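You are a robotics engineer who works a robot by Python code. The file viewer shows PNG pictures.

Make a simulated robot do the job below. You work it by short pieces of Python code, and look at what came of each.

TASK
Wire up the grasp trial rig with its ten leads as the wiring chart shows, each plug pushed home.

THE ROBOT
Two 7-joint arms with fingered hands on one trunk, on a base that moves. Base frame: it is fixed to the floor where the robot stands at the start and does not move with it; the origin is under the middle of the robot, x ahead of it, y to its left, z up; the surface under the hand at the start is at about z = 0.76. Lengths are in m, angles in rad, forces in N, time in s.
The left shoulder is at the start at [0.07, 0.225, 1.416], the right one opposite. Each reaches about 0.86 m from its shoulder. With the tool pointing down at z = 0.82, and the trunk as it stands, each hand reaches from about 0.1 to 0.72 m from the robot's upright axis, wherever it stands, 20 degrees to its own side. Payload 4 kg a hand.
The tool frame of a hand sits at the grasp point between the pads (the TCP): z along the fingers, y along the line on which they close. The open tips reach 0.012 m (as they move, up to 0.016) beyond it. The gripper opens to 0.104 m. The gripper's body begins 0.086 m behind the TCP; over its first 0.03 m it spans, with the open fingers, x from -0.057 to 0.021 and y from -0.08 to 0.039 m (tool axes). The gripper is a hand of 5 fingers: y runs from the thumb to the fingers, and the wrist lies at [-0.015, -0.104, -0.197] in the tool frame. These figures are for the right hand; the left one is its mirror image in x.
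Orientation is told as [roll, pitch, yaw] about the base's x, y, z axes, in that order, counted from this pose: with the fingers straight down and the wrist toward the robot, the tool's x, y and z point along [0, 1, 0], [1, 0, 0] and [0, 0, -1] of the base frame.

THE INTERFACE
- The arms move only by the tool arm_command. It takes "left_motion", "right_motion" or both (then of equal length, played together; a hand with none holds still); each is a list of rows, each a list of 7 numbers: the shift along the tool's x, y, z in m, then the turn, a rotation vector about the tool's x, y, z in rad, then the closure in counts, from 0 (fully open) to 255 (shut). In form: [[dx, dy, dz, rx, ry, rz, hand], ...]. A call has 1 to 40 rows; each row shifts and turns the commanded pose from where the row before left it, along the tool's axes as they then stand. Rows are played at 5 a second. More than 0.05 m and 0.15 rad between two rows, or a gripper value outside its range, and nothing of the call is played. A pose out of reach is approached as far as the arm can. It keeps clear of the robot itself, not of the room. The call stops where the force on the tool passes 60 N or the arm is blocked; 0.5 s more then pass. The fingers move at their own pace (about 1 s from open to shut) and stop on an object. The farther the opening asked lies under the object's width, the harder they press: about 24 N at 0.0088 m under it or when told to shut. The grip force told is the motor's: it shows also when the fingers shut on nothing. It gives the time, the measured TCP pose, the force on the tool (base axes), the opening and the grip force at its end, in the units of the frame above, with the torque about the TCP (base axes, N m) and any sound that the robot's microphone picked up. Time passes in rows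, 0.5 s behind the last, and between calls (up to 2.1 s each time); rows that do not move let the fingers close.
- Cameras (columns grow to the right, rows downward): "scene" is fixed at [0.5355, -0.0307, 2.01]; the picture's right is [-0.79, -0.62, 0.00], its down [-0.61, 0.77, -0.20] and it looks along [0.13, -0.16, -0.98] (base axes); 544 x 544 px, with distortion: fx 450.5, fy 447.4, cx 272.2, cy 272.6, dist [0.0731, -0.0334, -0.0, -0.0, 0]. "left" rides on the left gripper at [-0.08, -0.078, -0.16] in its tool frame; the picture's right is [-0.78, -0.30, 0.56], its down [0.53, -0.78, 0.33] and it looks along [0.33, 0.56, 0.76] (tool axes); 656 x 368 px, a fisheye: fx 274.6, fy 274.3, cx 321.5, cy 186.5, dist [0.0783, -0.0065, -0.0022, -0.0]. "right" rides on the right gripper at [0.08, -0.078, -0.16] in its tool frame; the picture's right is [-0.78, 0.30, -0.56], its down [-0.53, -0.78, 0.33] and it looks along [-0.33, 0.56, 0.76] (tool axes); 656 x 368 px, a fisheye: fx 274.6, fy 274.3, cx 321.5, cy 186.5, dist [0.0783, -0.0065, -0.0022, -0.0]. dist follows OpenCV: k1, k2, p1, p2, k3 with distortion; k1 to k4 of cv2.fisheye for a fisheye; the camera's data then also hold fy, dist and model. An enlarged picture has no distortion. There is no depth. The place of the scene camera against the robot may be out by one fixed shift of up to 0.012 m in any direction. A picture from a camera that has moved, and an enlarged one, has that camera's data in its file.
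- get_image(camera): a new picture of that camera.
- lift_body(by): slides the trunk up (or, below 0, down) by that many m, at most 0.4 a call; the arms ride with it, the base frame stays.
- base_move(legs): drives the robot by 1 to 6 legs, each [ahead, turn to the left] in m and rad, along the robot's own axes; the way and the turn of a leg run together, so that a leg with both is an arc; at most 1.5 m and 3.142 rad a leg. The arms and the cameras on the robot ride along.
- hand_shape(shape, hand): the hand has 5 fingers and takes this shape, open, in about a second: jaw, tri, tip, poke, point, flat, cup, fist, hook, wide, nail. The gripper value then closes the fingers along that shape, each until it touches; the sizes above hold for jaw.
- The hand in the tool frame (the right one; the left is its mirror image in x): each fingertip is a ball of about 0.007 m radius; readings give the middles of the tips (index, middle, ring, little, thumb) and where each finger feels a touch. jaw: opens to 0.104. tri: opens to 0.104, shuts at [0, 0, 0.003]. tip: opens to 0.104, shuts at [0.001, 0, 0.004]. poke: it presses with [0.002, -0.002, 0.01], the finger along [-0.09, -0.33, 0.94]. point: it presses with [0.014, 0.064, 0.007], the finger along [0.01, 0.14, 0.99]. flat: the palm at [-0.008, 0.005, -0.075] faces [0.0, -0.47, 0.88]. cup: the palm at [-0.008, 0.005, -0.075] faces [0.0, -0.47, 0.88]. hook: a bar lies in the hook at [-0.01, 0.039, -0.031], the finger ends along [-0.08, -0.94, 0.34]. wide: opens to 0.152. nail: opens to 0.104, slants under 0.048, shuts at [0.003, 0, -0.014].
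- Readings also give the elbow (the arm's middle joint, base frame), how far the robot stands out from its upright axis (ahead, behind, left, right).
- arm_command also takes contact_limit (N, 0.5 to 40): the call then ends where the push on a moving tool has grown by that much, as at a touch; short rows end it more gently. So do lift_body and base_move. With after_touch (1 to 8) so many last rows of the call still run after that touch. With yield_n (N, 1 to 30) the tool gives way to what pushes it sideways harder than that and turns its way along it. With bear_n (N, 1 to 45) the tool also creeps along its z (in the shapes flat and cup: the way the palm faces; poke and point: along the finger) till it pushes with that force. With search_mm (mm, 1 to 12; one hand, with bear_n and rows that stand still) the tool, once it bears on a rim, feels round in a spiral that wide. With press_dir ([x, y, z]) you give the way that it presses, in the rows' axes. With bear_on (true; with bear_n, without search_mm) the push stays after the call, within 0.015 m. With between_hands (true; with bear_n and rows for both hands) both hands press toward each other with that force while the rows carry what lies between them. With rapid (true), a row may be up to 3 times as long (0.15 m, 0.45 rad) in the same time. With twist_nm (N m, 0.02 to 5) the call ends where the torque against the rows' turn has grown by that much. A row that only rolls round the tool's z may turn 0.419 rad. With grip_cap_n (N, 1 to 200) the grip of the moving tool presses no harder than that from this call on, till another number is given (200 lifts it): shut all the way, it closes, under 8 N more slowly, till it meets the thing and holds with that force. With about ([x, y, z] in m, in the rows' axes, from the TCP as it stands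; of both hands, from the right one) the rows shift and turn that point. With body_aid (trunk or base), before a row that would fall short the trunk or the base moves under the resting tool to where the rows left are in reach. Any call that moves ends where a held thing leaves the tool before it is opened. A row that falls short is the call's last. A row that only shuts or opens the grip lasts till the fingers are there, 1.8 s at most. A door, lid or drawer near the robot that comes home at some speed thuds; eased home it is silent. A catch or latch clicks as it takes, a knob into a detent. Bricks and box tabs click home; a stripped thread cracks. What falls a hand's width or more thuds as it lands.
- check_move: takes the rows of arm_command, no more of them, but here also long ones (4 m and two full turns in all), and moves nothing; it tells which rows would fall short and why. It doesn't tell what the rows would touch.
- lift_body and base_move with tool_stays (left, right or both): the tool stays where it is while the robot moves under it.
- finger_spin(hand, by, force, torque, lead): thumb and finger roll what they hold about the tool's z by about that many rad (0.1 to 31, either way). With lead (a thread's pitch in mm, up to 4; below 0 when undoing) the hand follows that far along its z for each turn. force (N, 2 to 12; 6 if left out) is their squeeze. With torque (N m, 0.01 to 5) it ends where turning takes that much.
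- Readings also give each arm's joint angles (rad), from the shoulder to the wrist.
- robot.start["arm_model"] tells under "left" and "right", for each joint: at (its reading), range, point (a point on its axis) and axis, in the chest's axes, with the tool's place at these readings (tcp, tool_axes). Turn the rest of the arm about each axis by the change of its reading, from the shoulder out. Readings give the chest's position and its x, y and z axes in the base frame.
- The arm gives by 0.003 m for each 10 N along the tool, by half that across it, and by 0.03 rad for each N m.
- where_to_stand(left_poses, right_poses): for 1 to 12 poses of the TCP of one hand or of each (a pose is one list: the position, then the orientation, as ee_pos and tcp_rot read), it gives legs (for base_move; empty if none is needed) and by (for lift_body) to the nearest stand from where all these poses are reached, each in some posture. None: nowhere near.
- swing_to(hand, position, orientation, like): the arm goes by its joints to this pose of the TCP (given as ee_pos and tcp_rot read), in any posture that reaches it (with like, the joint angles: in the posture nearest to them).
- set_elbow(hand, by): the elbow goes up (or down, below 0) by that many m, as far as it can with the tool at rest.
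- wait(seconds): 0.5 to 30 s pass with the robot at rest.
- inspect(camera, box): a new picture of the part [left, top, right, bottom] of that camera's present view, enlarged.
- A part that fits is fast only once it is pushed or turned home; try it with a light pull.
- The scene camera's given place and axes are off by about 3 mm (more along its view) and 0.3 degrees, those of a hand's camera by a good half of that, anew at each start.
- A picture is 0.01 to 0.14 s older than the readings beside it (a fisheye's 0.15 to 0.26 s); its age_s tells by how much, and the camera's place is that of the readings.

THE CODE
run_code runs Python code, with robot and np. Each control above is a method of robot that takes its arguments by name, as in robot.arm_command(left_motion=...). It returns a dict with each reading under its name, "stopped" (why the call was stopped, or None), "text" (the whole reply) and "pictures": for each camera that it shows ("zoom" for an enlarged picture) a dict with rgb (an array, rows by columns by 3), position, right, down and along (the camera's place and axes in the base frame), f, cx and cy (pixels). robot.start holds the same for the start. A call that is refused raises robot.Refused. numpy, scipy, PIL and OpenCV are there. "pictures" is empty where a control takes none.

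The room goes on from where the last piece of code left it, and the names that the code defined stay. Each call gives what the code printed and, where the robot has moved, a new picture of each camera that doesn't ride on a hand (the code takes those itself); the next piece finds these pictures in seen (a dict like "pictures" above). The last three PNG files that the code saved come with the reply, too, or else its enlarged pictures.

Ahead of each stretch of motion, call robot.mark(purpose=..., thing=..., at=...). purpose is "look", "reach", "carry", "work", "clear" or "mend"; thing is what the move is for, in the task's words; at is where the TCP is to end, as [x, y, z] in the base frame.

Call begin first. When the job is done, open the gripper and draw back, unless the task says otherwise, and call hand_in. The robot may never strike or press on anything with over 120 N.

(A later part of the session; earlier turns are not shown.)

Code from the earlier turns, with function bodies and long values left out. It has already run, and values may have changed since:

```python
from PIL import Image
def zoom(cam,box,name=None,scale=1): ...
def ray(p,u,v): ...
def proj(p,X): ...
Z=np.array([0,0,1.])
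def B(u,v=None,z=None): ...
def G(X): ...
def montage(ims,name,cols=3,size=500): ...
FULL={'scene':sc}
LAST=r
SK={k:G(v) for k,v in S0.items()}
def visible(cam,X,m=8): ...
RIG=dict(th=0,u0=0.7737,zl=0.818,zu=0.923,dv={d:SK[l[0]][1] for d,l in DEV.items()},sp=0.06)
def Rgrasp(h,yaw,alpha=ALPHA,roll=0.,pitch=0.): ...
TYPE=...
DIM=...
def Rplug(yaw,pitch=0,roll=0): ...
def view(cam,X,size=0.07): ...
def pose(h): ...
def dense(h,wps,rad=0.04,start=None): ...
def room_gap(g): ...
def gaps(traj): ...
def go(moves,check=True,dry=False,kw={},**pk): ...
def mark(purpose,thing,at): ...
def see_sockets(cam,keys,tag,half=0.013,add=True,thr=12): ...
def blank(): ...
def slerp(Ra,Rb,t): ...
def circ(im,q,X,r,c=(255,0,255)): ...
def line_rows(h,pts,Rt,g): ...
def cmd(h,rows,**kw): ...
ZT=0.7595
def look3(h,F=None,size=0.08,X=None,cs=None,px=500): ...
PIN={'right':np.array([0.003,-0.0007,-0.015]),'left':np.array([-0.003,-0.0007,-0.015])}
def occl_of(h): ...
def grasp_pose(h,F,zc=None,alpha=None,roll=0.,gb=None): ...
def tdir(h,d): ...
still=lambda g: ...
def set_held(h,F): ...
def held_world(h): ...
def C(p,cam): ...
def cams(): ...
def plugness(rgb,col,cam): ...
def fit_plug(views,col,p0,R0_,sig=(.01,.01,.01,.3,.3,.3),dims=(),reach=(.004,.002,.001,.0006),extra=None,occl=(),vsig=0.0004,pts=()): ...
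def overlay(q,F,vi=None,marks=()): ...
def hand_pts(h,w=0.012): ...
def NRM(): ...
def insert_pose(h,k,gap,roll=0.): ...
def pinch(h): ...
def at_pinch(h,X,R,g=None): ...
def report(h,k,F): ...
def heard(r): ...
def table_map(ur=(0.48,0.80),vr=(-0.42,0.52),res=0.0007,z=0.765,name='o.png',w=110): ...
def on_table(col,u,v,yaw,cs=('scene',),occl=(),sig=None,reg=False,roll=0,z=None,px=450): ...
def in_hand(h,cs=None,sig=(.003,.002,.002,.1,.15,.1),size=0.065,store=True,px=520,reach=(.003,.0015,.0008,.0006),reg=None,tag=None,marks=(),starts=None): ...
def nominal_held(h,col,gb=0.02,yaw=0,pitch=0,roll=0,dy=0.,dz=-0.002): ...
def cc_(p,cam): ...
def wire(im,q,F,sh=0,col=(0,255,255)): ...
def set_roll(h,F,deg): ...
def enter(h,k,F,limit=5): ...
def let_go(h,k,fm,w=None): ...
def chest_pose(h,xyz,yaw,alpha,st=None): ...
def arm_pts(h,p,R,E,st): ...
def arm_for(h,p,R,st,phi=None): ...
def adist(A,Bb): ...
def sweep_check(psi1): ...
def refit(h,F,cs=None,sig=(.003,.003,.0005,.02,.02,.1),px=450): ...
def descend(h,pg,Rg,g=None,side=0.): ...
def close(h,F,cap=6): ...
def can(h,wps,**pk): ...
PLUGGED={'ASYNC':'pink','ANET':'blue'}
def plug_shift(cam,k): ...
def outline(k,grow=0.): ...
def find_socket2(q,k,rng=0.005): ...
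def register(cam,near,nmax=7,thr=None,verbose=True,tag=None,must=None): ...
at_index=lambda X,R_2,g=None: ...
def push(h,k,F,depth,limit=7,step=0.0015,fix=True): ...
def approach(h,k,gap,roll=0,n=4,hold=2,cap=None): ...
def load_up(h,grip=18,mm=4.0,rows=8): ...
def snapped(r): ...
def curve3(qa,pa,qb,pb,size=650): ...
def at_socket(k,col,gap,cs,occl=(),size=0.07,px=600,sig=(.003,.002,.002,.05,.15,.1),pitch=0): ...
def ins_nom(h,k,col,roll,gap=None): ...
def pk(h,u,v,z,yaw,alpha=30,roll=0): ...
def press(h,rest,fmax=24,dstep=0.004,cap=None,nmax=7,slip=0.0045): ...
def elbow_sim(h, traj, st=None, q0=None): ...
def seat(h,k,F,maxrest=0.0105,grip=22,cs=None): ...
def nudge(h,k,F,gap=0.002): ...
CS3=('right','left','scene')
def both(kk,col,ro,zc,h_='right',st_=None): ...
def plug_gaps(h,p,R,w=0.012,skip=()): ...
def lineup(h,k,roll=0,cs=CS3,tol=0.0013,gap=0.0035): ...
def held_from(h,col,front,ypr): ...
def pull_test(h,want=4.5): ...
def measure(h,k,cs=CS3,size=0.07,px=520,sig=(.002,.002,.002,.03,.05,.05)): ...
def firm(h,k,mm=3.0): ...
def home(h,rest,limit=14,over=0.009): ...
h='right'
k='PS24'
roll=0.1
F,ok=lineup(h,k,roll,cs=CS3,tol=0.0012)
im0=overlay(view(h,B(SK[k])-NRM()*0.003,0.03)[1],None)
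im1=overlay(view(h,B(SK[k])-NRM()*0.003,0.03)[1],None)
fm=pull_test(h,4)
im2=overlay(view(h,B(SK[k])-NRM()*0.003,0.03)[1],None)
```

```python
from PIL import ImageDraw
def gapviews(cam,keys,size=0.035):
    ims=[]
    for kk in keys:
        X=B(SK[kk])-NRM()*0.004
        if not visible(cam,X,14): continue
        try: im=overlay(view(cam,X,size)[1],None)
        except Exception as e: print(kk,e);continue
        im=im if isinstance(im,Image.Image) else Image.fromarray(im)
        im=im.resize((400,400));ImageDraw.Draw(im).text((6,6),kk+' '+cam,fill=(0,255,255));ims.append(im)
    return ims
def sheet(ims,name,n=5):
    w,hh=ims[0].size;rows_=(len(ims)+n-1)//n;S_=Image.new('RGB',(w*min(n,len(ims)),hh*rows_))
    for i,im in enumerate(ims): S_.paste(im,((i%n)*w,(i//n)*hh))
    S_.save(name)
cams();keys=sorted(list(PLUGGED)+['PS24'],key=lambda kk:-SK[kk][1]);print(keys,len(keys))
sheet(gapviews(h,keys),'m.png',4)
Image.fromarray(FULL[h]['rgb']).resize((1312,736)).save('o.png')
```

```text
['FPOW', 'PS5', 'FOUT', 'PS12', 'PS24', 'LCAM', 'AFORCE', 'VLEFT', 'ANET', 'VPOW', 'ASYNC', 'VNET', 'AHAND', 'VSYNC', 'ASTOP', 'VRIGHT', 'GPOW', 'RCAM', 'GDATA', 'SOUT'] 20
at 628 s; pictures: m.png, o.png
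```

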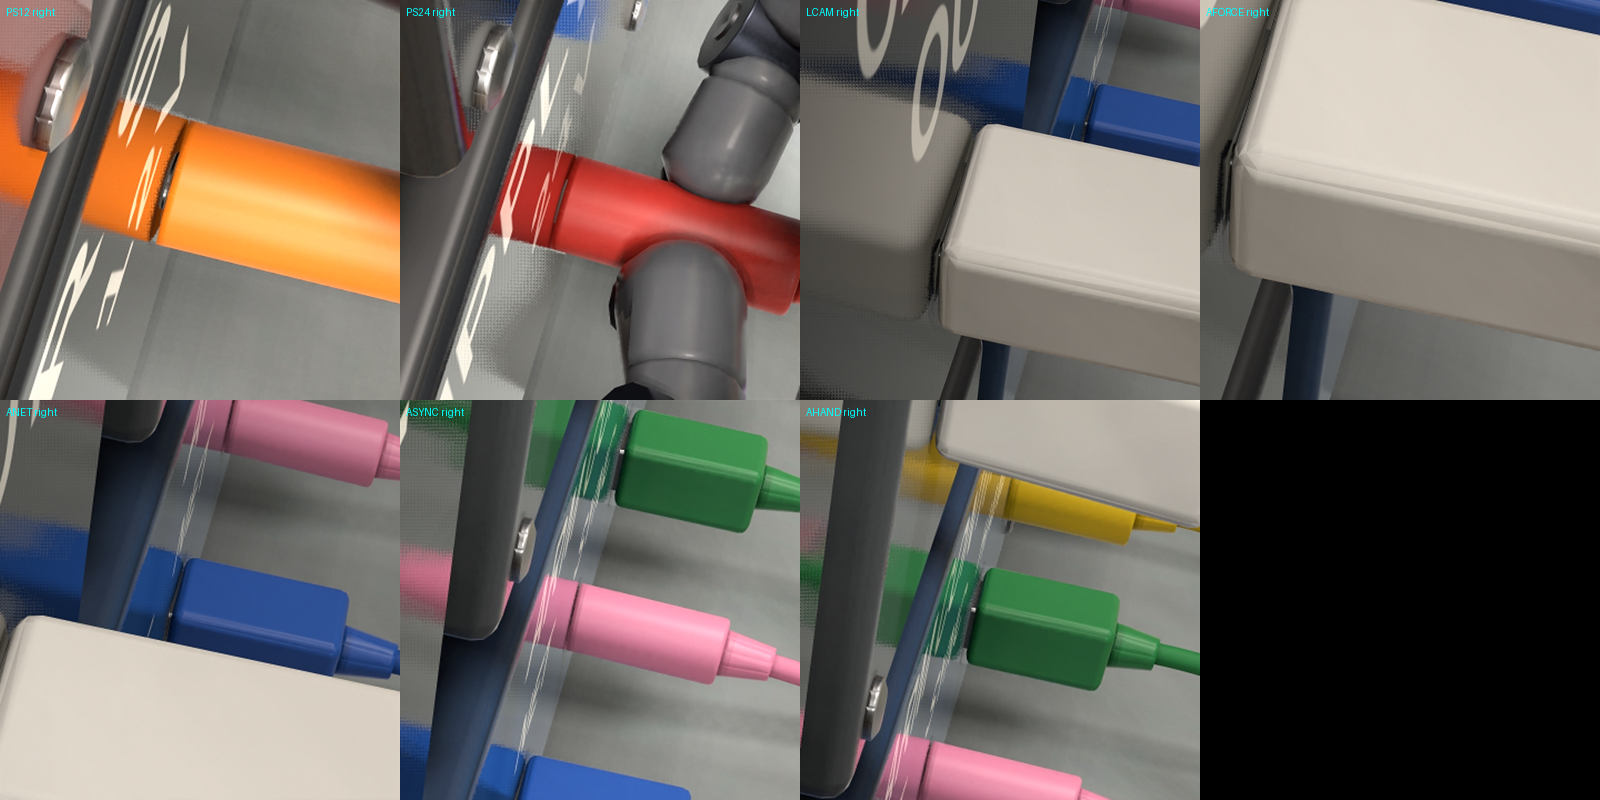

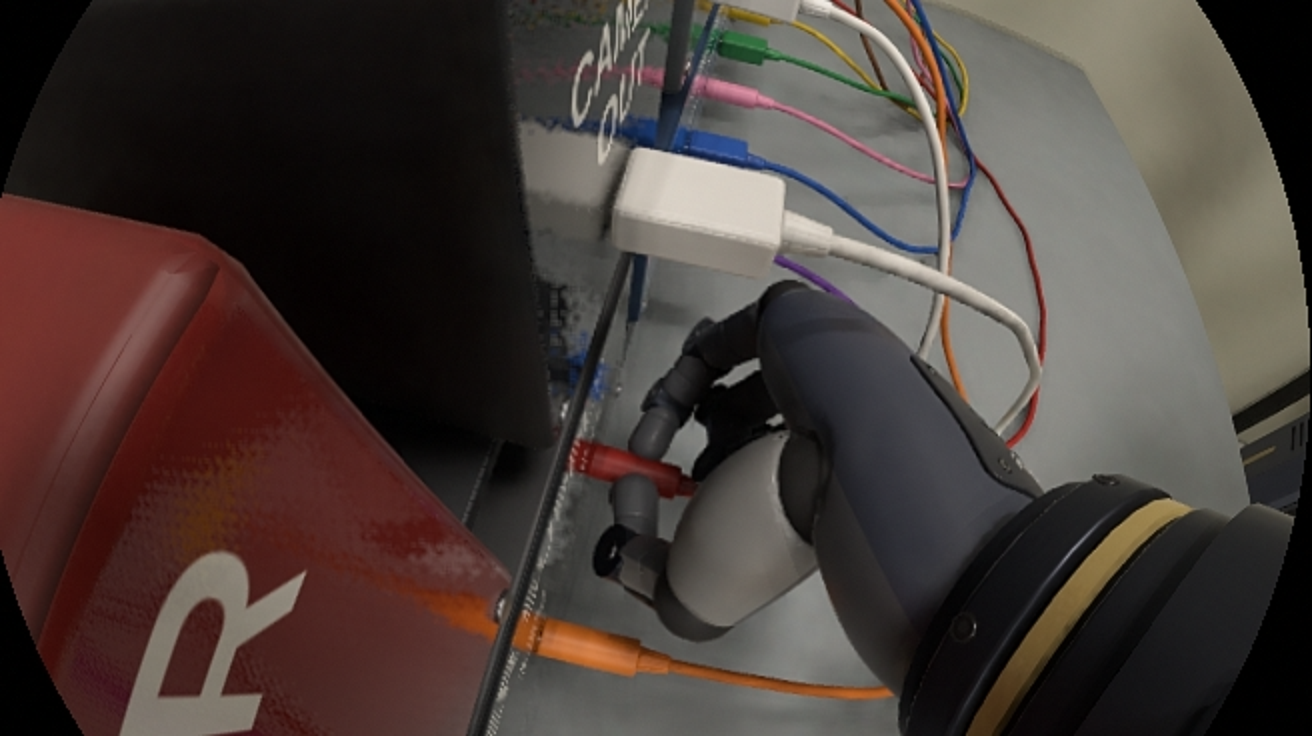

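```python
print({c:TYPE[c] for c in TYPE},DIM)
ims=[]
for kk in('AHAND','ANET','ASYNC','ASTOP','LCAM','PS12'):
    X=B(SK[kk])-NRM()*0.003
    uv=proj(C(FULL[h],h),X);print(kk,uv)
    w=14 if kk not in('LCAM','PS12') else 40
    x0=int(uv[0]-w/2);y0=int(max(uv[1]-w/2,0))
    try:
        q=zoom(h,[x0,y0,x0+w,y0+w]);im=Image.fromarray(q['rgb']).resize((520,520),Image.BICUBIC);ImageDraw.Draw(im).text((6,6),kk,fill=(0,255,255));ims.append(im);print(q['rgb'].shape,q['f'],np.linalg.norm(np.array(q['position'])-X))
    except Exception as e: print(e)
if ims: sheet(ims,'m.png',3)
```

```text
{'red': 'barrel', 'orange': 'barrel', 'black': 'barrel', 'purple': 'jack', 'pink': 'jack', 'yellow': 'big', 'blue': 'rj', 'green': 'rj', 'white': 'hdmi', 'brown': 'hdmi'} {'barrel': {'L': 0.03, 'w': 0.0115, 'h': 0.0115, 'rl': 0.01, 'r1': 0.004, 'r2': 0.0027, 'pl': 0.009, 'pw': 0.0055, 'ph': 0.0055}, 'jack': {'L': 0.03, 'w': 0.0115, 'h': 0.0115, 'rl': 0.01, 'r1': 0.004, 'r2': 0.0027, 'pl': 0.014, 'pw': 0.0035, 'ph': 0.0035}, 'big': {'L': 0.03, 'w': 0.0143, 'h': 0.0143, 'rl': 0.01, 'r1': 0.004, 'r2': 0.0027, 'pl': 0.029, 'pw': 0.0063, 'ph': 0.0063}, 'rj': {'L': 0.0298, 'w': 0.0164, 'h': 0.013, 'rl': 0.01, 'r1': 0.004, 'r2': 0.0027, 'pl': 0.0128, 'pw': 0.0117, 'ph': 0.0083}, 'hdmi': {'L': 0.0298, 'w': 0.018, 'h': 0.0113, 'rl': 0.01, 'r1': 0.004, 'r2': 0.0027, 'pl': 0.0093, 'pw': 0.0122, 'ph': 0.0048}}
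AHAND [362.2782  21.7021]
(656, 656, 3) 2447.2 0.39129988123012255
ANET [346.5152  73.9325]
(656, 656, 3) 2447.2 0.28890458031970484
ASYNC [355.4828  44.143 ]
(656, 656, 3) 2447.2 0.3386535460007008
ASTOP [367.5503   4.3722]
(656, 656, 3) 2447.2 0.44581832064786503
LCAM [317.4193  98.217 ]
(656, 656, 3) 2447.2 0.10279619278304981
PS12 [274.8335 319.1426]
(656, 656, 3) 2447.2 0.17484624476942423
at 628 s; pictures: m.png
```

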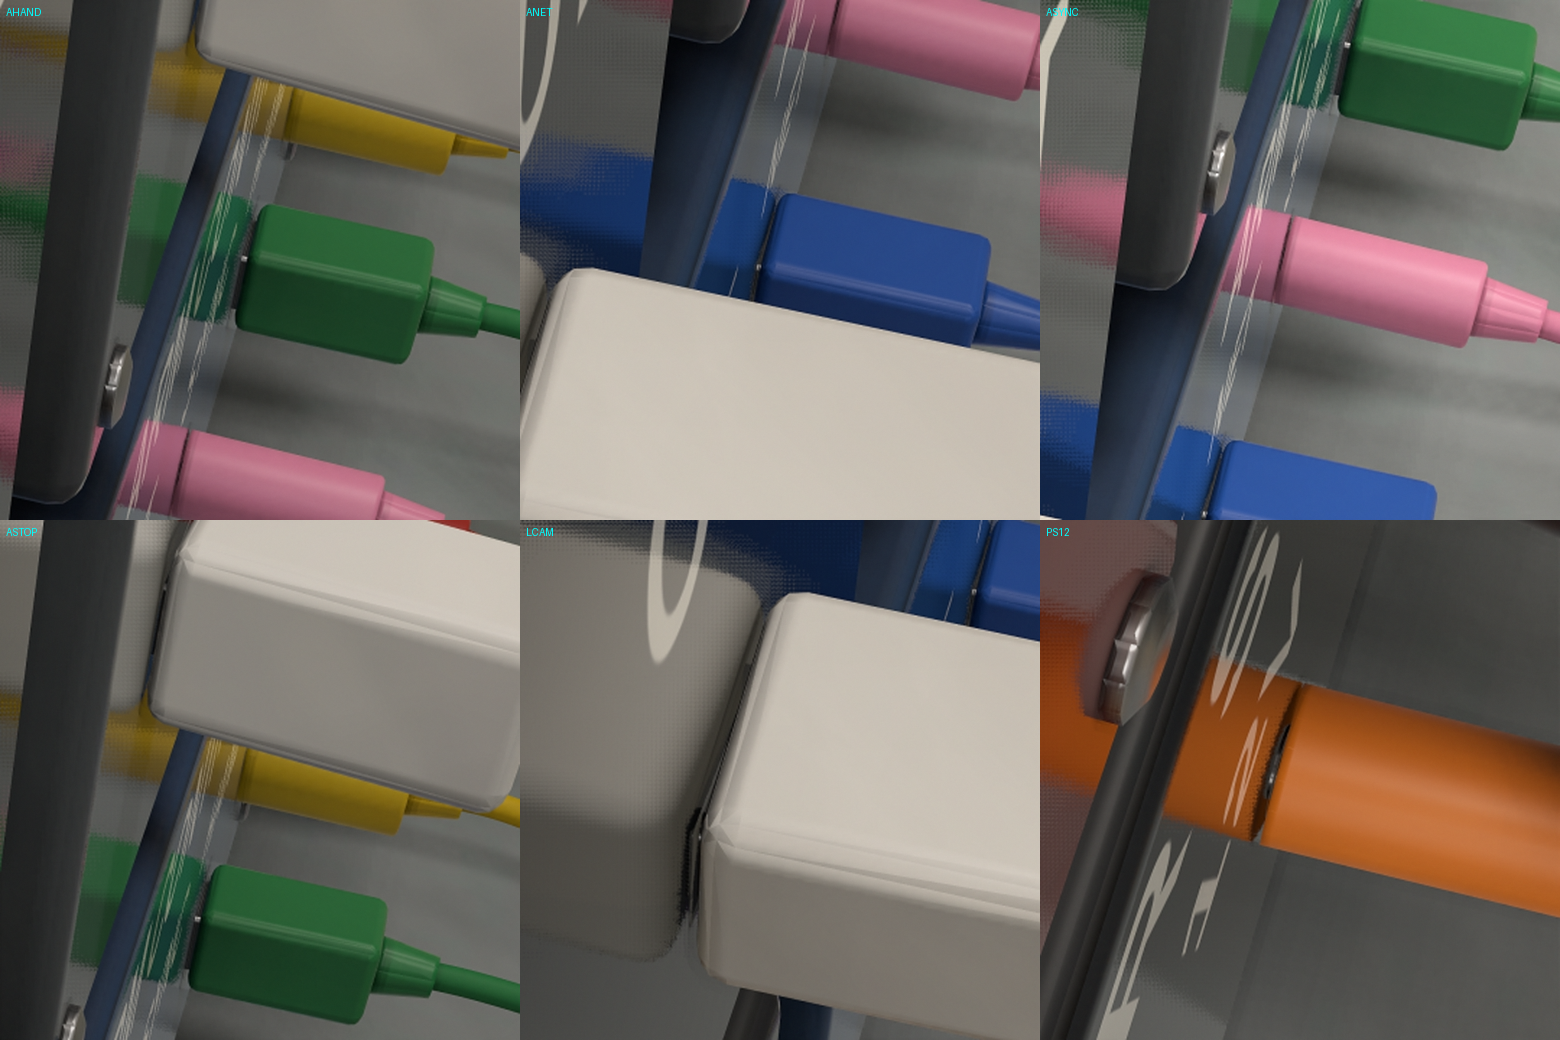

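```python
ims=[]
for kk in('AHAND','ANET'):
    X=B(SK[kk])-NRM()*0.001
    uv=proj(C(FULL[h],h),X);w=30
    q=zoom(h,[int(uv[0]-w/2),int(max(uv[1]-w/2,0)),int(uv[0]-w/2)+w,int(max(uv[1]-w/2,0))+w]);c=C(q,h)
    u0=proj(c,X);u1=proj(c,X-NRM()*0.01);print(kk,u0,np.linalg.norm(u1-u0)/10,'px/mm', G(np.array(q['position'])))
    a=q['rgb'];x,y=int(u0[0]),int(u0[1])
    im=Image.fromarray(a).crop((x-90,y-110,x+110,y+90)).resize((800,800),Image.BICUBIC);ims.append(im)
sheet(ims,'m.png',2)
```

```text
AHAND [331.4035 339.1379] 7.572700455168743 px/mm [0.7552 0.3495 0.993 ]
ANET [330.8621 336.2387] 9.212986945844646 px/mm [0.7552 0.3495 0.993 ]
at 628 s; pictures: m.png
```

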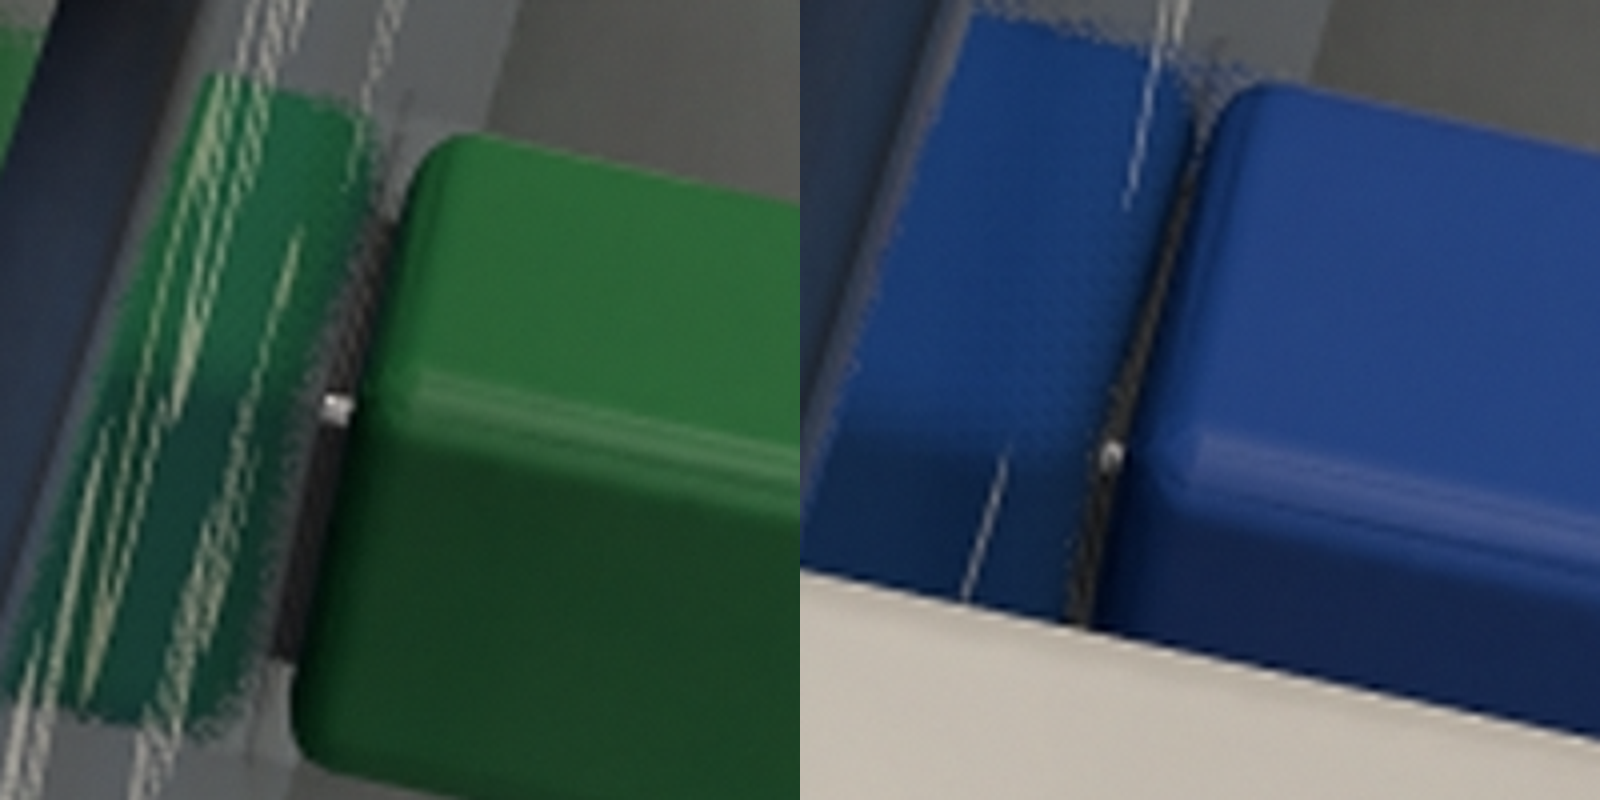

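```python
def scene_gap(kk,cam='scene'):
    col=PLUGGED[kk];n=NRM();p=B(SK[kk])-n*0.0005;R=Rplug(RIG['th']);c=p-n*0.014
    vs=[view(cam,c,0.07)]
    F=fit_plug(vs,col,p,R,sig=(.003,.003,.0002,.03,.005,.01),occl=(),reach=(.002,.0012,.0008,.0006))
    if F is None: return None,overlay(vs[0][1],None)
    d=F['p']-B(SK[kk]);return (round(-d@n*1000,2),round(d@np.cross(Z,n)*1000,2),F['n'],round(F['rms'],2)),overlay(vs[0][1],F,0)
cams();ims=[]
for kk in keys:
    if kk not in PLUGGED: continue
    g_,im=scene_gap(kk);print(kk,PLUGGED[kk],'up' if SK[kk][2]>0.9 else 'low',round(SK[kk][1],3),g_)
    im=(im if isinstance(im,Image.Image) else Image.fromarray(im)).resize((380,380));ImageDraw.Draw(im).text((6,6),kk,fill=(0,255,255));ims.append(im)
sheet(ims,'m.png',5)
```

```text
FPOW black up 0.44 (np.float64(-0.09), np.float64(-0.18), [124], 0.41)
PS5 black low 0.41 (np.float64(-0.75), np.float64(-0.44), [104], 0.47)
FOUT purple up 0.38 (np.float64(0.79), np.float64(0.25), [60], 0.53)
PS12 orange low 0.35 (np.float64(-0.91), np.float64(-0.15), [95], 0.31)
LCAM white up 0.275 (np.float64(0.23), np.float64(-0.09), [152], 0.3)
AFORCE purple low 0.18 (np.float64(-0.46), np.float64(-0.02), [144], 0.24)
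VLEFT white up 0.16 (np.float64(0.64), np.float64(0.33), [152], 0.24)
ANET blue low 0.12 (np.float64(0.01), np.float64(-0.25), [146], 0.28)
VPOW orange up 0.1 (np.float64(0.24), np.float64(0.15), [140], 0.22)
ASYNC pink low 0.06 (np.float64(0.03), np.float64(0.1), [133], 0.22)
VNET blue up 0.04 (np.float64(-0.21), np.float64(0.08), [147], 0.24)
AHAND green low -0.0 (np.float64(0.69), np.float64(-0.77), [145], 0.54)
VSYNC pink up -0.02 (np.float64(-0.24), np.float64(0.03), [134], 0.23)
ASTOP yellow low -0.06 (np.float64(-0.35), np.float64(-0.05), [149], 0.25)
VRIGHT brown up -0.08 (np.float64(0.58), np.float64(0.16), [152], 0.29)
GPOW red low -0.16 (np.float64(-0.13), np.float64(0.17), [141], 0.23)
RCAM brown up -0.195 (np.float64(0.14), np.float64(0.02), [148], 0.23)
GDATA green low -0.221 (np.float64(-0.02), np.float64(0.37), [92], 0.24)
SOUT yellow low -0.323 (np.float64(-0.38), np.float64(0.12), [134], 0.31)
at 628 s; pictures: m.png
```

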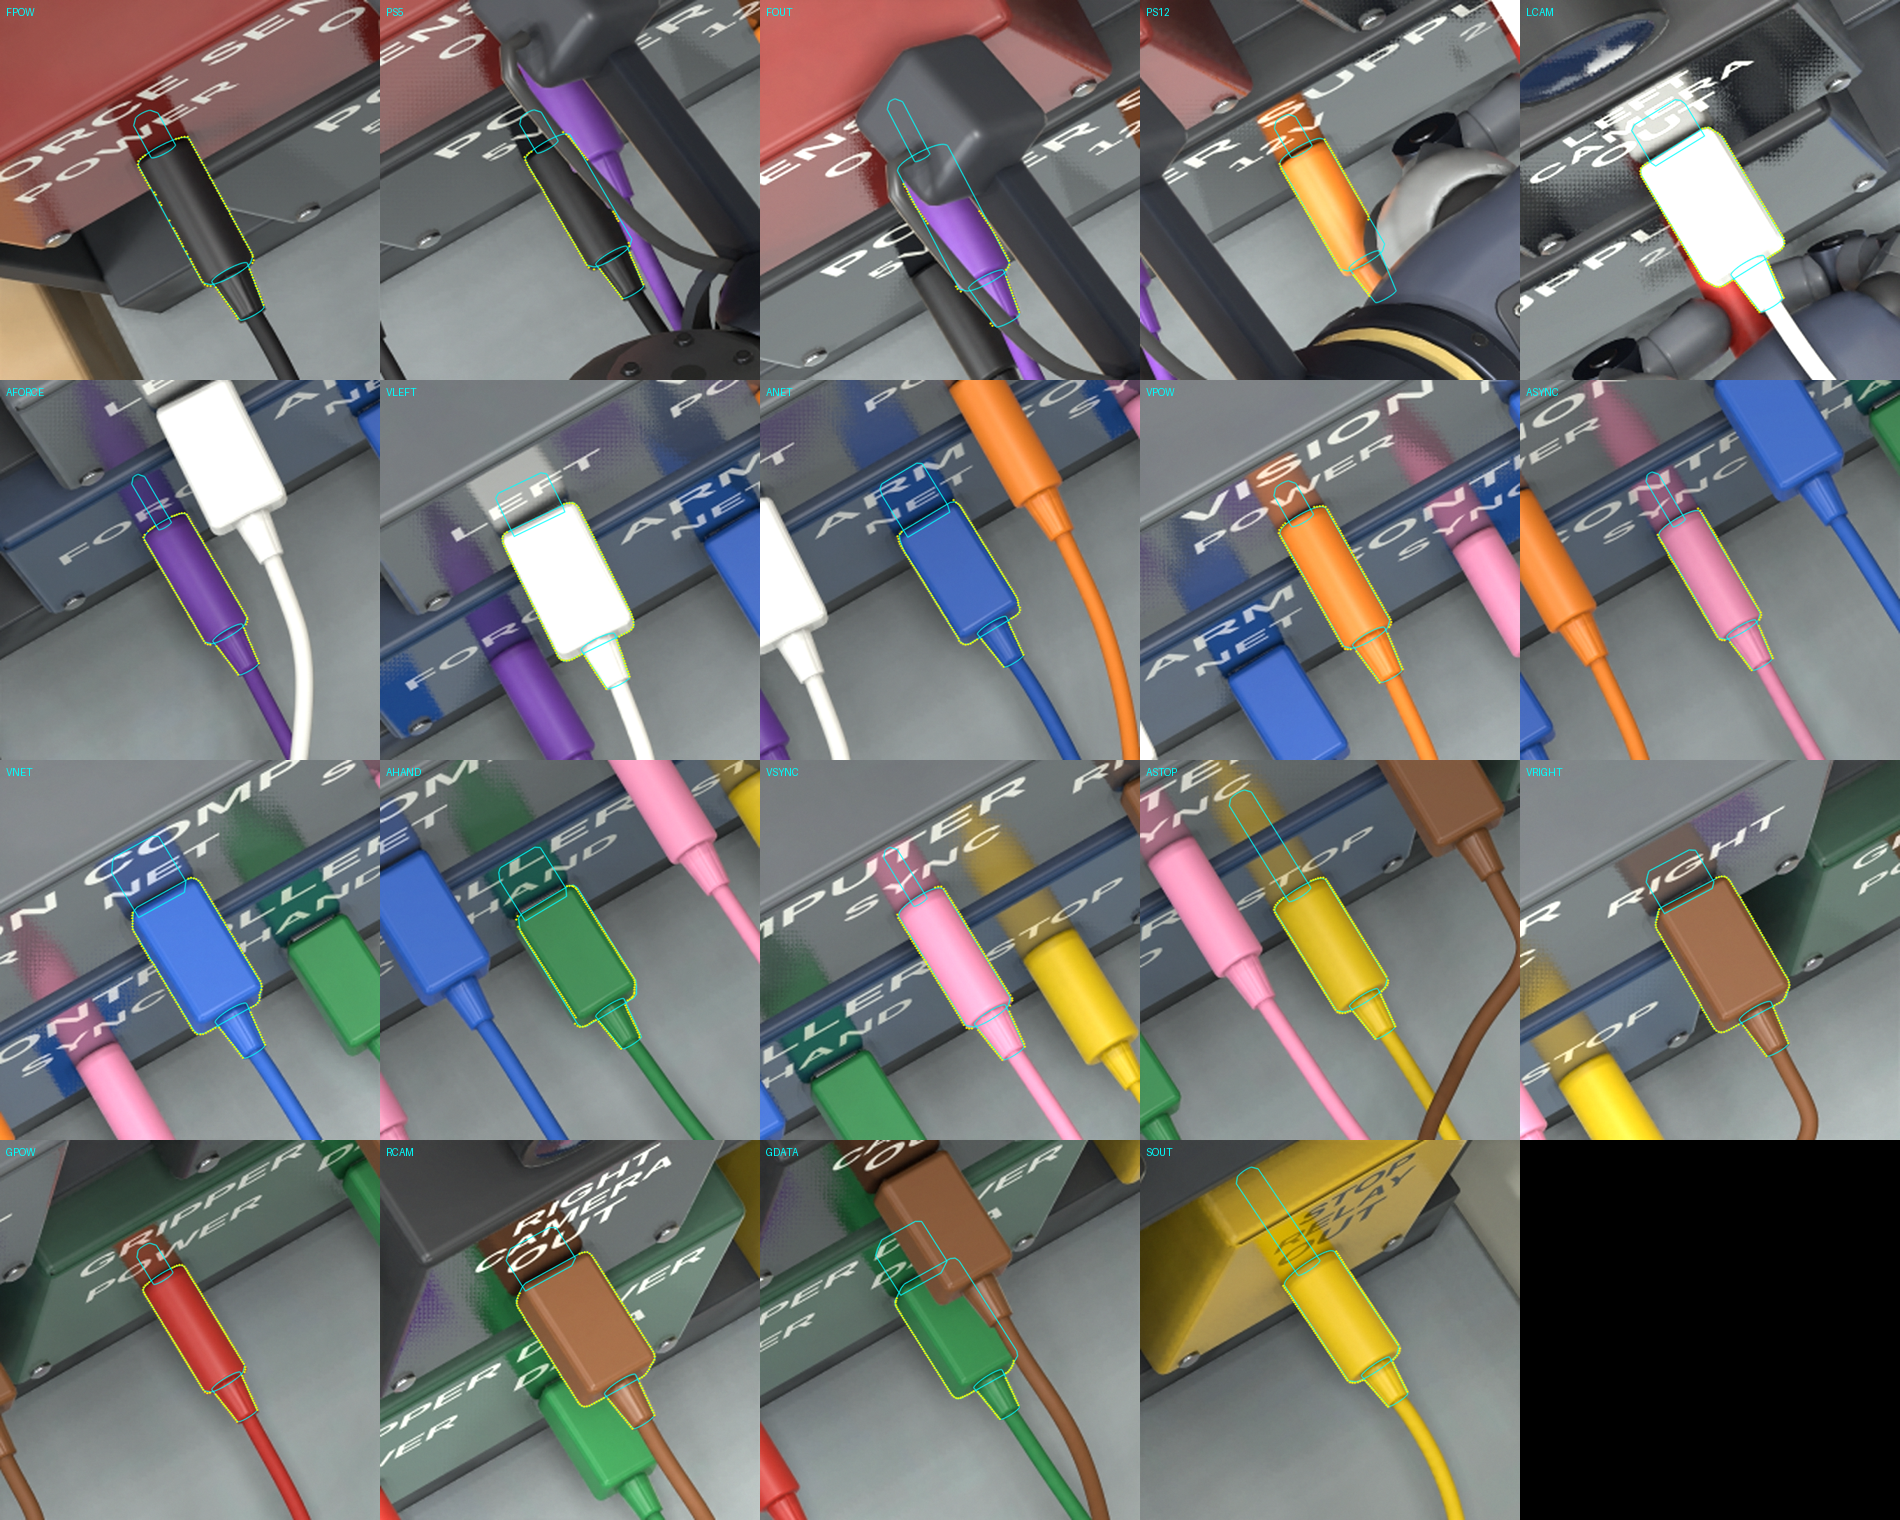

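```python
print(PIN[h],SK['AHAND'],G(FULL['scene']['position']))
ka='AHAND';n=NRM()
def boot_pose(al,rl,back=0.0395,up=0.0):
    R=Rgrasp(h,RIG['th'],np.radians(al),rl);return at_pinch(h,B(SK[ka])-n*back+Z*up,R)[:2]
for al in(28,35,42,50):
    for rl in(-0.15,0,0.15):
        p_,R_=boot_pose(al,rl,0.034);print(al,rl,plug_gaps(h,p_,R_,skip=(ka,)),gaps({h:[(p_,R_,255)]}),'cam',G(p_+R_@np.array([0.08,-0.078,-0.16])).round(3))
```

```text
[ 0.003  -0.0007 -0.015 ] [ 0.7741 -0.0004  0.8186] [0.5075 0.1736 2.01  ]
28 -0.15 {'ASYNC': (0.0127, 28), 'ASTOP': (0.0159, 23)} {('right', 'rig'): (0.02, 0, 21)} cam [0.739 0.1   0.969]
28 0 {'ASYNC': (0.0152, 12), 'VNET': (0.0198, 33), 'ASTOP': (0.0104, 23)} {('right', 'rig'): (0.0207, 0, 21)} cam [0.739 0.077 0.983]
28 0.15 {'ASYNC': (0.0185, 12), 'ASTOP': (0.0041, 3)} {('right', 'rig'): (0.0245, 0, 21)} cam [0.74  0.051 0.992]
35 -0.15 {'ASYNC': (0.0129, 28), 'ASTOP': (0.0161, 23)} {('right', 'rig'): (0.027, 0, 0)} cam [0.719 0.1   0.968]
35 0 {'ASYNC': (0.0152, 12), 'ASTOP': (0.0107, 3)} {('right', 'rig'): (0.027, 0, 0)} cam [0.719 0.076 0.982]
35 0.15 {'ASYNC': (0.0185, 12), 'ASTOP': (0.0038, 3)} {('right', 'rig'): (0.027, 0, 0)} cam [0.719 0.051 0.991]
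42 -0.15 {'ASYNC': (0.0131, 28), 'ASTOP': (0.0163, 23)} {('right', 'rig'): (0.027, 0, 0)} cam [0.699 0.099 0.965]
42 0 {'ASYNC': (0.0149, 12), 'ASTOP': (0.0102, 3)} {('right', 'rig'): (0.027, 0, 0)} cam [0.7   0.076 0.978]
42 0.15 {'ASYNC': (0.0181, 12), 'ASTOP': (0.0037, 3)} {('right', 'rig'): (0.027, 0, 0)} cam [0.7   0.052 0.988]
50 -0.15 {'ASYNC': (0.0133, 12), 'ASTOP': (0.016, 23)} {('right', 'rig'): (0.027, 0, 0)} cam [0.678 0.098 0.958]
50 0 {'ASYNC': (0.0147, 12), 'ASTOP': (0.0097, 3)} {('right', 'rig'): (0.027, 0, 0)} cam [0.678 0.076 0.971]
50 0.15 {'ASYNC': (0.0175, 12), 'ASTOP': (0.004, 3)} {('right', 'rig'): (0.027, 0, 0)} cam [0.678 0.052 0.981]
at 628 s; pictures: none, as the robot has not moved
```

```python
cams()
a=overlay(view('scene',B(0.66,0.03,0.85),0.26)[1],None)
X=B(0.66,0.03,0.85);print(visible('left',X,5),proj(C(FULL['left'],'left'),X))
q=zoom('left',[500,230,638,368]);b=Image.fromarray(q['rgb'])
q2=zoom('right',[340,0,540,200]);c_=Image.fromarray(q2['rgb'])
montage([a,b,c_],'m.png',3,620)
```

```text
False [630.2361 336.6761]
Traceback (most recent call last):
  File "code240", line 6, in <module>
    montage([a,b,c_],'m.png',3,620)
    ~~~~~~~^^^^^^^^^^^^^^^^^^^^^^^^
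  File "code8", line 8, in montage
    M[(i//cols)*size:(i//cols+1)*size,(i%cols)*size:(i%cols+1)*size]=cv2.resize(im,(size,size),interpolation=cv2.INTER_CUBIC)
                                                                     ~~~~~~~~~~^^^^^^^^^^^^^^^^^^^^^^^^^^^^^^^^^^^^^^^^^^^^^^
cv2.error: OpenCV(4.12.0) :-1: error: (-5:Bad argument) in function 'resize'
> Overload resolution failed:
>  - src is not a numpy array, neither a scalar
>  - Expected Ptr<cv::UMat> for argument 'src'
at 628 s; pictures: 3236_zoom.png, 3237_zoom.png, 3238_zoom.png
```

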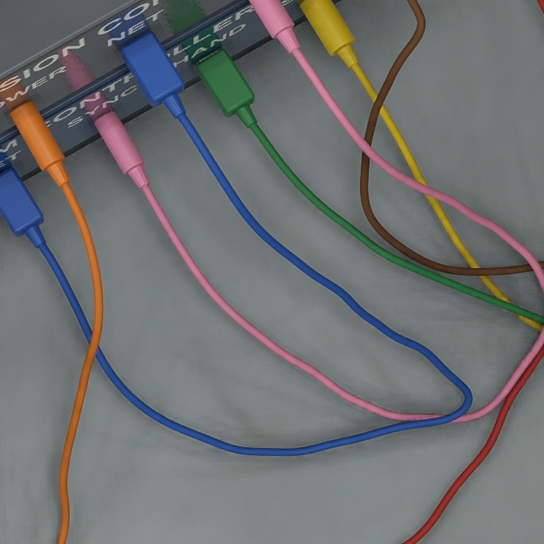

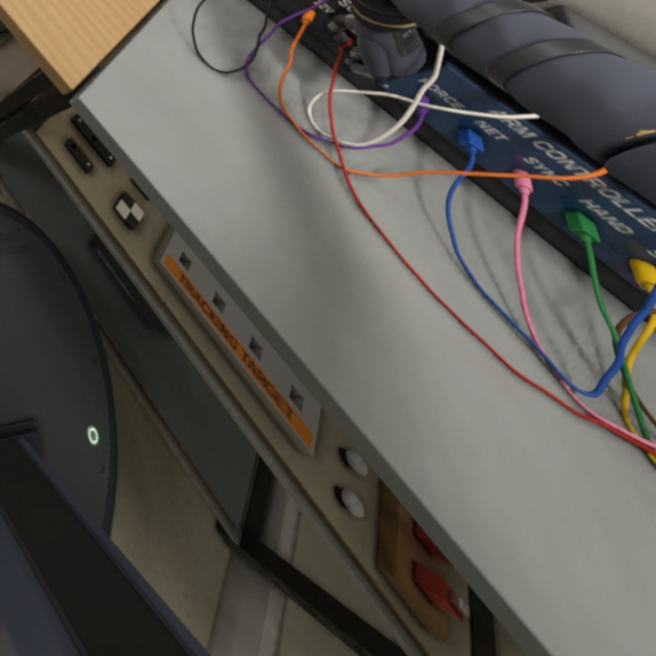

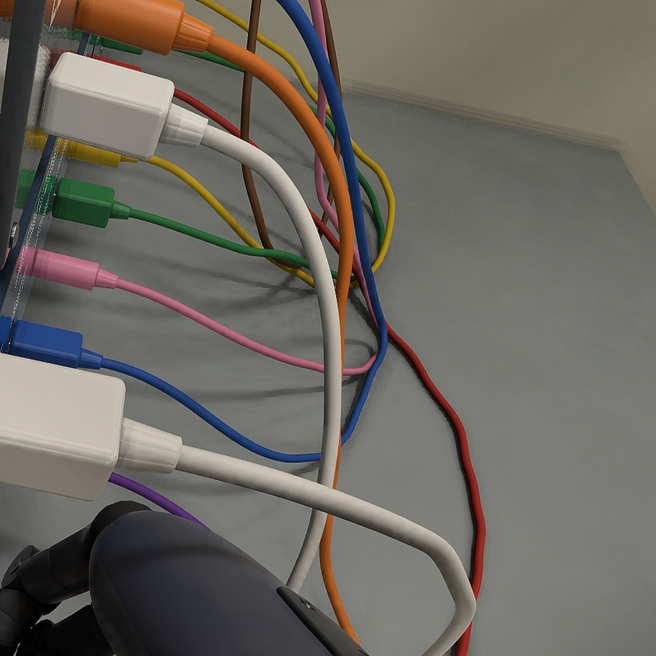

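```python
let_go(h,k,fm);PLUGGED[k]='red'
p,R=pose(h);c0=p+R@PIN[h];print(G(c0))
pb,Rb=boot_pose(42,-0.05)
out=[at_pinch(h,c0+B(-0.026,0.003,0.012),R),pk(h,0.68,0.312,0.848,2,27,0.08),pk(h,0.615,0.325,0.885,8,28,0.04)]
for mid in ([pk(h,0.555,0.29,0.95,14,30,0),pk(h,0.55,0.16,0.96,10,34,0),pk(h,0.575,0.07,0.92,4,40,-0.03)],
            [pk(h,0.57,0.29,0.97,14,30,0),pk(h,0.58,0.16,0.99,10,34,0),pk(h,0.59,0.07,0.93,4,40,-0.03)]):
    inn=[pk(h,0.63,0.05,0.875,0,42,-0.05),pk(h,0.69,0.028,0.85,0,42,-0.05),(pb+B(-0.008,0.002,0.02),Rb)]
    rows,traj=go({h:out+mid+inn},step=0.028,turn=0.12,rad=0.04,hold=2,dry=True)
```

```text
[0.7511 0.2902 0.8235]
rows 28 | every row is in reach
right fingertips at the last pose, as now bent (base frame): [[0.667, -0.29, 0.836], [0.641, -0.257, 0.86], [0.625, -0.249, 0.854], [0.614, -0.243, 0.85], [0.681, -0.256, 0.836]] | {('right', 'rig'): (0.02, 0, 25)}
rows 28 | every row is in reach
right fingertips at the last pose, as now bent (base frame): [[0.668, -0.29, 0.836], [0.641, -0.258, 0.86], [0.625, -0.25, 0.854], [0.614, -0.243, 0.85], [0.681, -0.256, 0.836]] | {('right', 'rig'): (0.0201, 0, 25)}
at 629 s; pictures: scene
```

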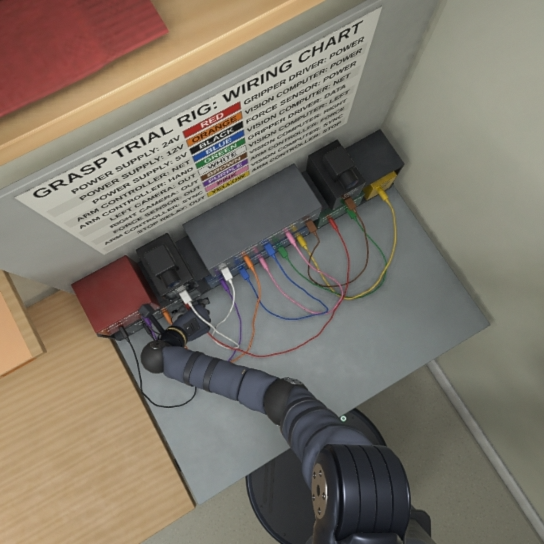

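```python
w_end=pk(h,0.565,0.29,0.955,14,30,0)
mark('clear','red plug in POWER SUPPLY: 24V',w_end[0])
r=go({h:out+[w_end]},step=0.026,turn=0.12,rad=0.04);print(r['stopped'],G(r[h+'_force']).round(1),r.get(h+'_touch'),heard(r))
cams();table_map((0.45,0.80),(-0.40,0.52))
Image.fromarray(FULL[h]['rgb']).resize((1312,736)).save('m.png')
```

```text
rows 12 | every row is in reach
right fingertips at the last pose, as now bent (base frame): [[0.631, 0.038, 0.952], [0.603, 0.061, 0.984], [0.585, 0.066, 0.981], [0.572, 0.07, 0.981], [0.637, 0.073, 0.954]] | {('right', 'rig'): (0.0191, 0, 25)}
None [-0.2 -0.9 -0.3] None []
at 632 s; pictures: scene, o.png, m.png
```

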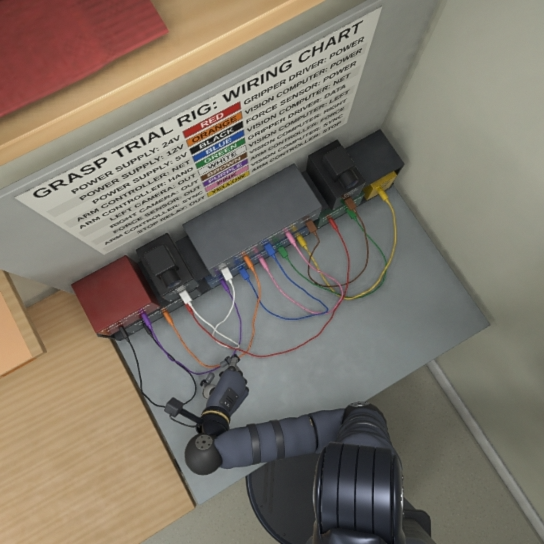

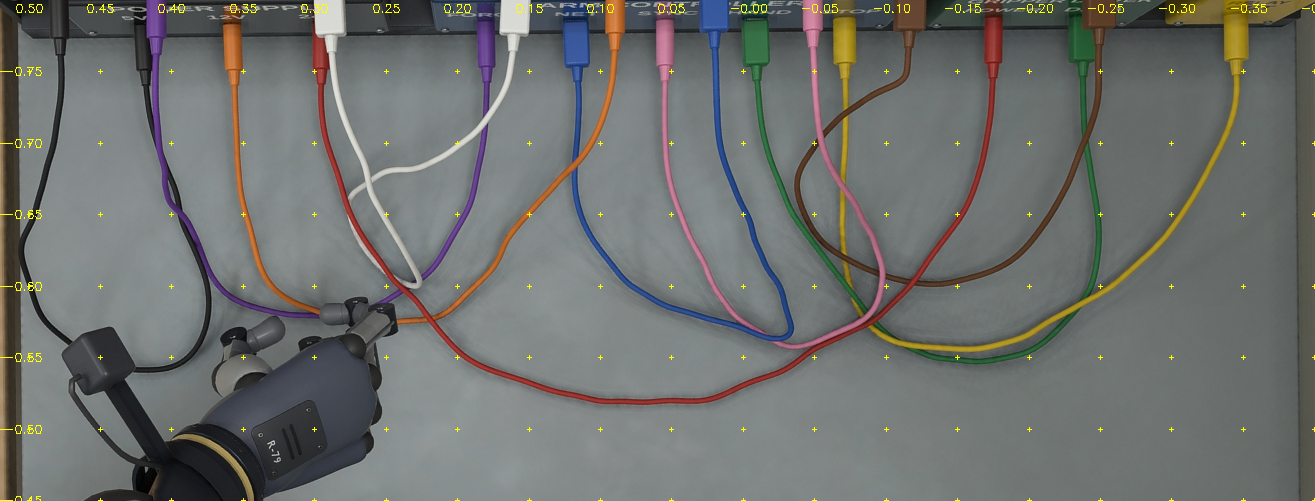

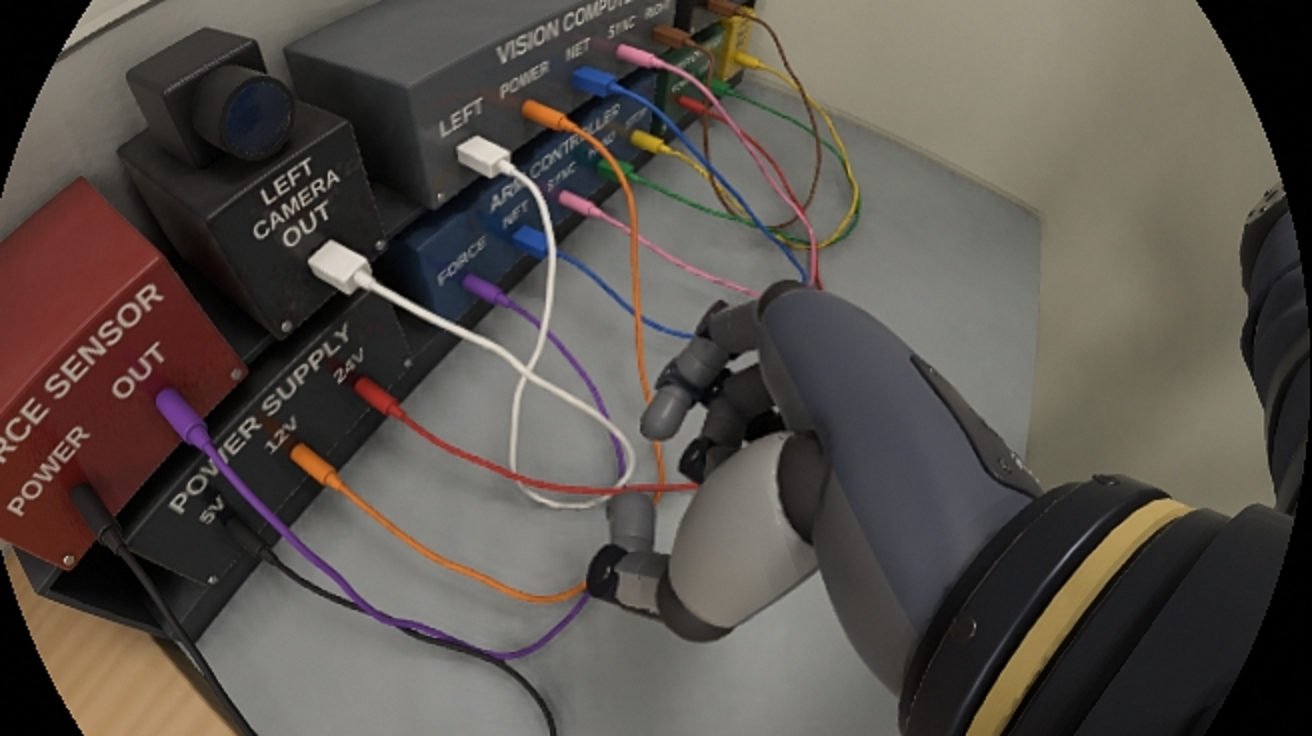

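```python
def strand(px,poly):
    poly=np.array(poly);P_=np.concatenate([np.linspace(a,b,30) for a,b in zip(poly,poly[1:])]);cs_=np.array(FULL['scene']['position']);out_=[]
    for x,y in px:
        ro,rd=ray(C(FULL[h],h),x/2-0.25,y/2-0.25);best=(9,None)
        for t in np.arange(0.2,0.8,0.001):
            X=ro+rd*t;Y=cs_+(X-cs_)*(0.765-cs_[2])/(X[2]-cs_[2]);d=np.linalg.norm(P_-G(Y)[:2],axis=1).min()
            if d<best[0] and X[2]>ZT: best=(d,G(X))
        out_.append(best[1])
    return np.array(out_)
SB=strand([(620,92),(660,128),(700,168),(740,208),(780,248),(802,276)],[(0.77,0.02),(0.72,0.02),(0.68,0.013),(0.65,-0.002),(0.62,-0.012),(0.59,-0.03),(0.57,-0.033)])
SP=strand([(665,66),(700,88),(735,130),(770,180),(800,222),(813,260)],[(0.77,-0.048),(0.72,-0.05),(0.69,-0.055),(0.66,-0.075),(0.63,-0.093),(0.60,-0.097),(0.575,-0.08)])
SO=strand([(575,127),(610,152),(632,210),(638,290),(648,380),(660,470)],[(0.77,0.089),(0.73,0.092),(0.70,0.105),(0.66,0.14),(0.62,0.175),(0.59,0.2),(0.576,0.225),(0.574,0.25)])
print(SB.round(3),SP.round(3),SO.round(3),sep='\n')
def strand_gap(p,R,S_):
    D_=np.concatenate([np.linspace(a,b,12) for a,b in zip(S_,S_[1:])]);HP=hand_pts(h,0.02)
    Q=[(G(p+R@a),r_) for a,r_ in HP]
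    for i,j in((0,2),(2,3),(3,4),(1,12),(12,13),(13,14),(14,15),(4,15)):
        for t in(0.33,0.66): Q.append((Q[i][0]*(1-t)+Q[j][0]*t,Q[i][1]*(1-t)+Q[j][1]*t))
    d=[np.linalg.norm(D_-g_,axis=1).min()-r_ for g_,r_ in Q];j=int(np.argmin(d));return round(float(d[j]),3),j
for al in(35,42,50):
  for rl in(-0.2,-0.05,0.05):
    p_,R_=boot_pose(al,rl,0.034);print(al,rl,[strand_gap(p_,R_,S_) for S_ in(SB,SP,SO)])
print([(i,(a*1000).round().tolist(),r_) for i,(a,r_) in enumerate(hand_pts(h,0.02))])
```

```text
[[ 0.736  0.039  0.927]
 [ 0.7    0.038  0.909]
 [ 0.667  0.028  0.883]
 [ 0.634  0.008  0.848]
 [ 0.596 -0.018  0.807]
 [ 0.57  -0.031  0.777]]
[[ 0.731 -0.019  0.929]
 [ 0.7   -0.022  0.919]
 [ 0.668 -0.035  0.887]
 [ 0.635 -0.072  0.831]
 [ 0.598 -0.092  0.787]
 [ 0.57  -0.08   0.76 ]]
[[0.731 0.1   0.927]
 [0.701 0.103 0.921]
 [0.673 0.119 0.897]
 [0.65  0.141 0.856]
 [0.619 0.171 0.813]
 [0.583 0.211 0.783]]
35 -0.2 [(-0.015, 15), (0.017, 50), (0.006, 17)]
35 -0.05 [(-0.019, 49), (0.01, 50), (0.019, 17)]
35 0.05 [(-0.022, 49), (0.008, 50), (0.028, 17)]
42 -0.2 [(-0.014, 15), (0.017, 50), (0.015, 17)]
42 -0.05 [(-0.02, 15), (0.011, 50), (0.024, 17)]
42 0.05 [(-0.023, 49), (0.008, 50), (0.032, 17)]
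50 -0.2 [(-0.012, 51), (0.017, 4), (0.025, 17)]
50 -0.05 [(-0.019, 15), (0.013, 50), (0.032, 17)]
50 0.05 [(-0.02, 49), (0.01, 50), (0.037, 17)]
[(0, [3.0, 17.0, -15.0], 0.007), (1, [3.0, -17.0, -15.0], 0.007), (2, [5.0, 33.0, -22.0], 0.009), (3, [7.0, 49.0, -36.0], 0.01), (4, [8.0, 33.0, -80.0], 0.014), (5, [-8.0, 40.0, -45.0], 0.01), (6, [-8.0, 12.0, -40.0], 0.009), (7, [-28.0, 35.0, -52.0], 0.01), (8, [-26.0, 8.0, -47.0], 0.009), (9, [-46.0, 25.0, -60.0], 0.01), (10, [-42.0, 5.0, -55.0], 0.009), (11, [-45.0, 10.0, -90.0], 0.014), (12, [2.0, -37.0, -27.0], 0.011), (13, [0.0, -42.0, -55.0], 0.013), (14, [0.0, -45.0, -80.0], 0.022), (15, [0.0, -30.0, -120.0], 0.028), (16, [-35.0, -30.0, -120.0], 0.025), (17, [-15.0, -70.0, -150.0], 0.036), (18, [-15.0, -104.0, -197.0], 0.05), (19, [40.0, -80.0, -170.0], 0.009), (20, [99.0, -87.0, -175.0], 0.003), (21, [93.0, -76.0, -162.0], 0.003), (22, [95.0, -94.0, -172.0], 0.003), (23, [89.0, -83.0, -159.0], 0.003), (24, [90.0, -101.0, -169.0], 0.003), (25, [84.0, -90.0, -156.0], 0.003), (26, [92.0, -84.0, -180.0], 0.003), (27, [86.0, -74.0, -167.0], 0.003), (28, [83.0, -98.0, -174.0], 0.003), (29, [77.0, -88.0, -161.0], 0.003), (30, [85.0, -81.0, -185.0], 0.003), (31, [79.0, -71.0, -172.0], 0.003), (32, [81.0, -88.0, -182.0], 0.003), (33, [75.0, -78.0, -169.0], 0.003), (34, [76.0, -95.0, -180.0], 0.003), (35, [70.0, -85.0, -166.0], 0.003)]
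at 632 s; pictures: none, as the robot has not moved
```

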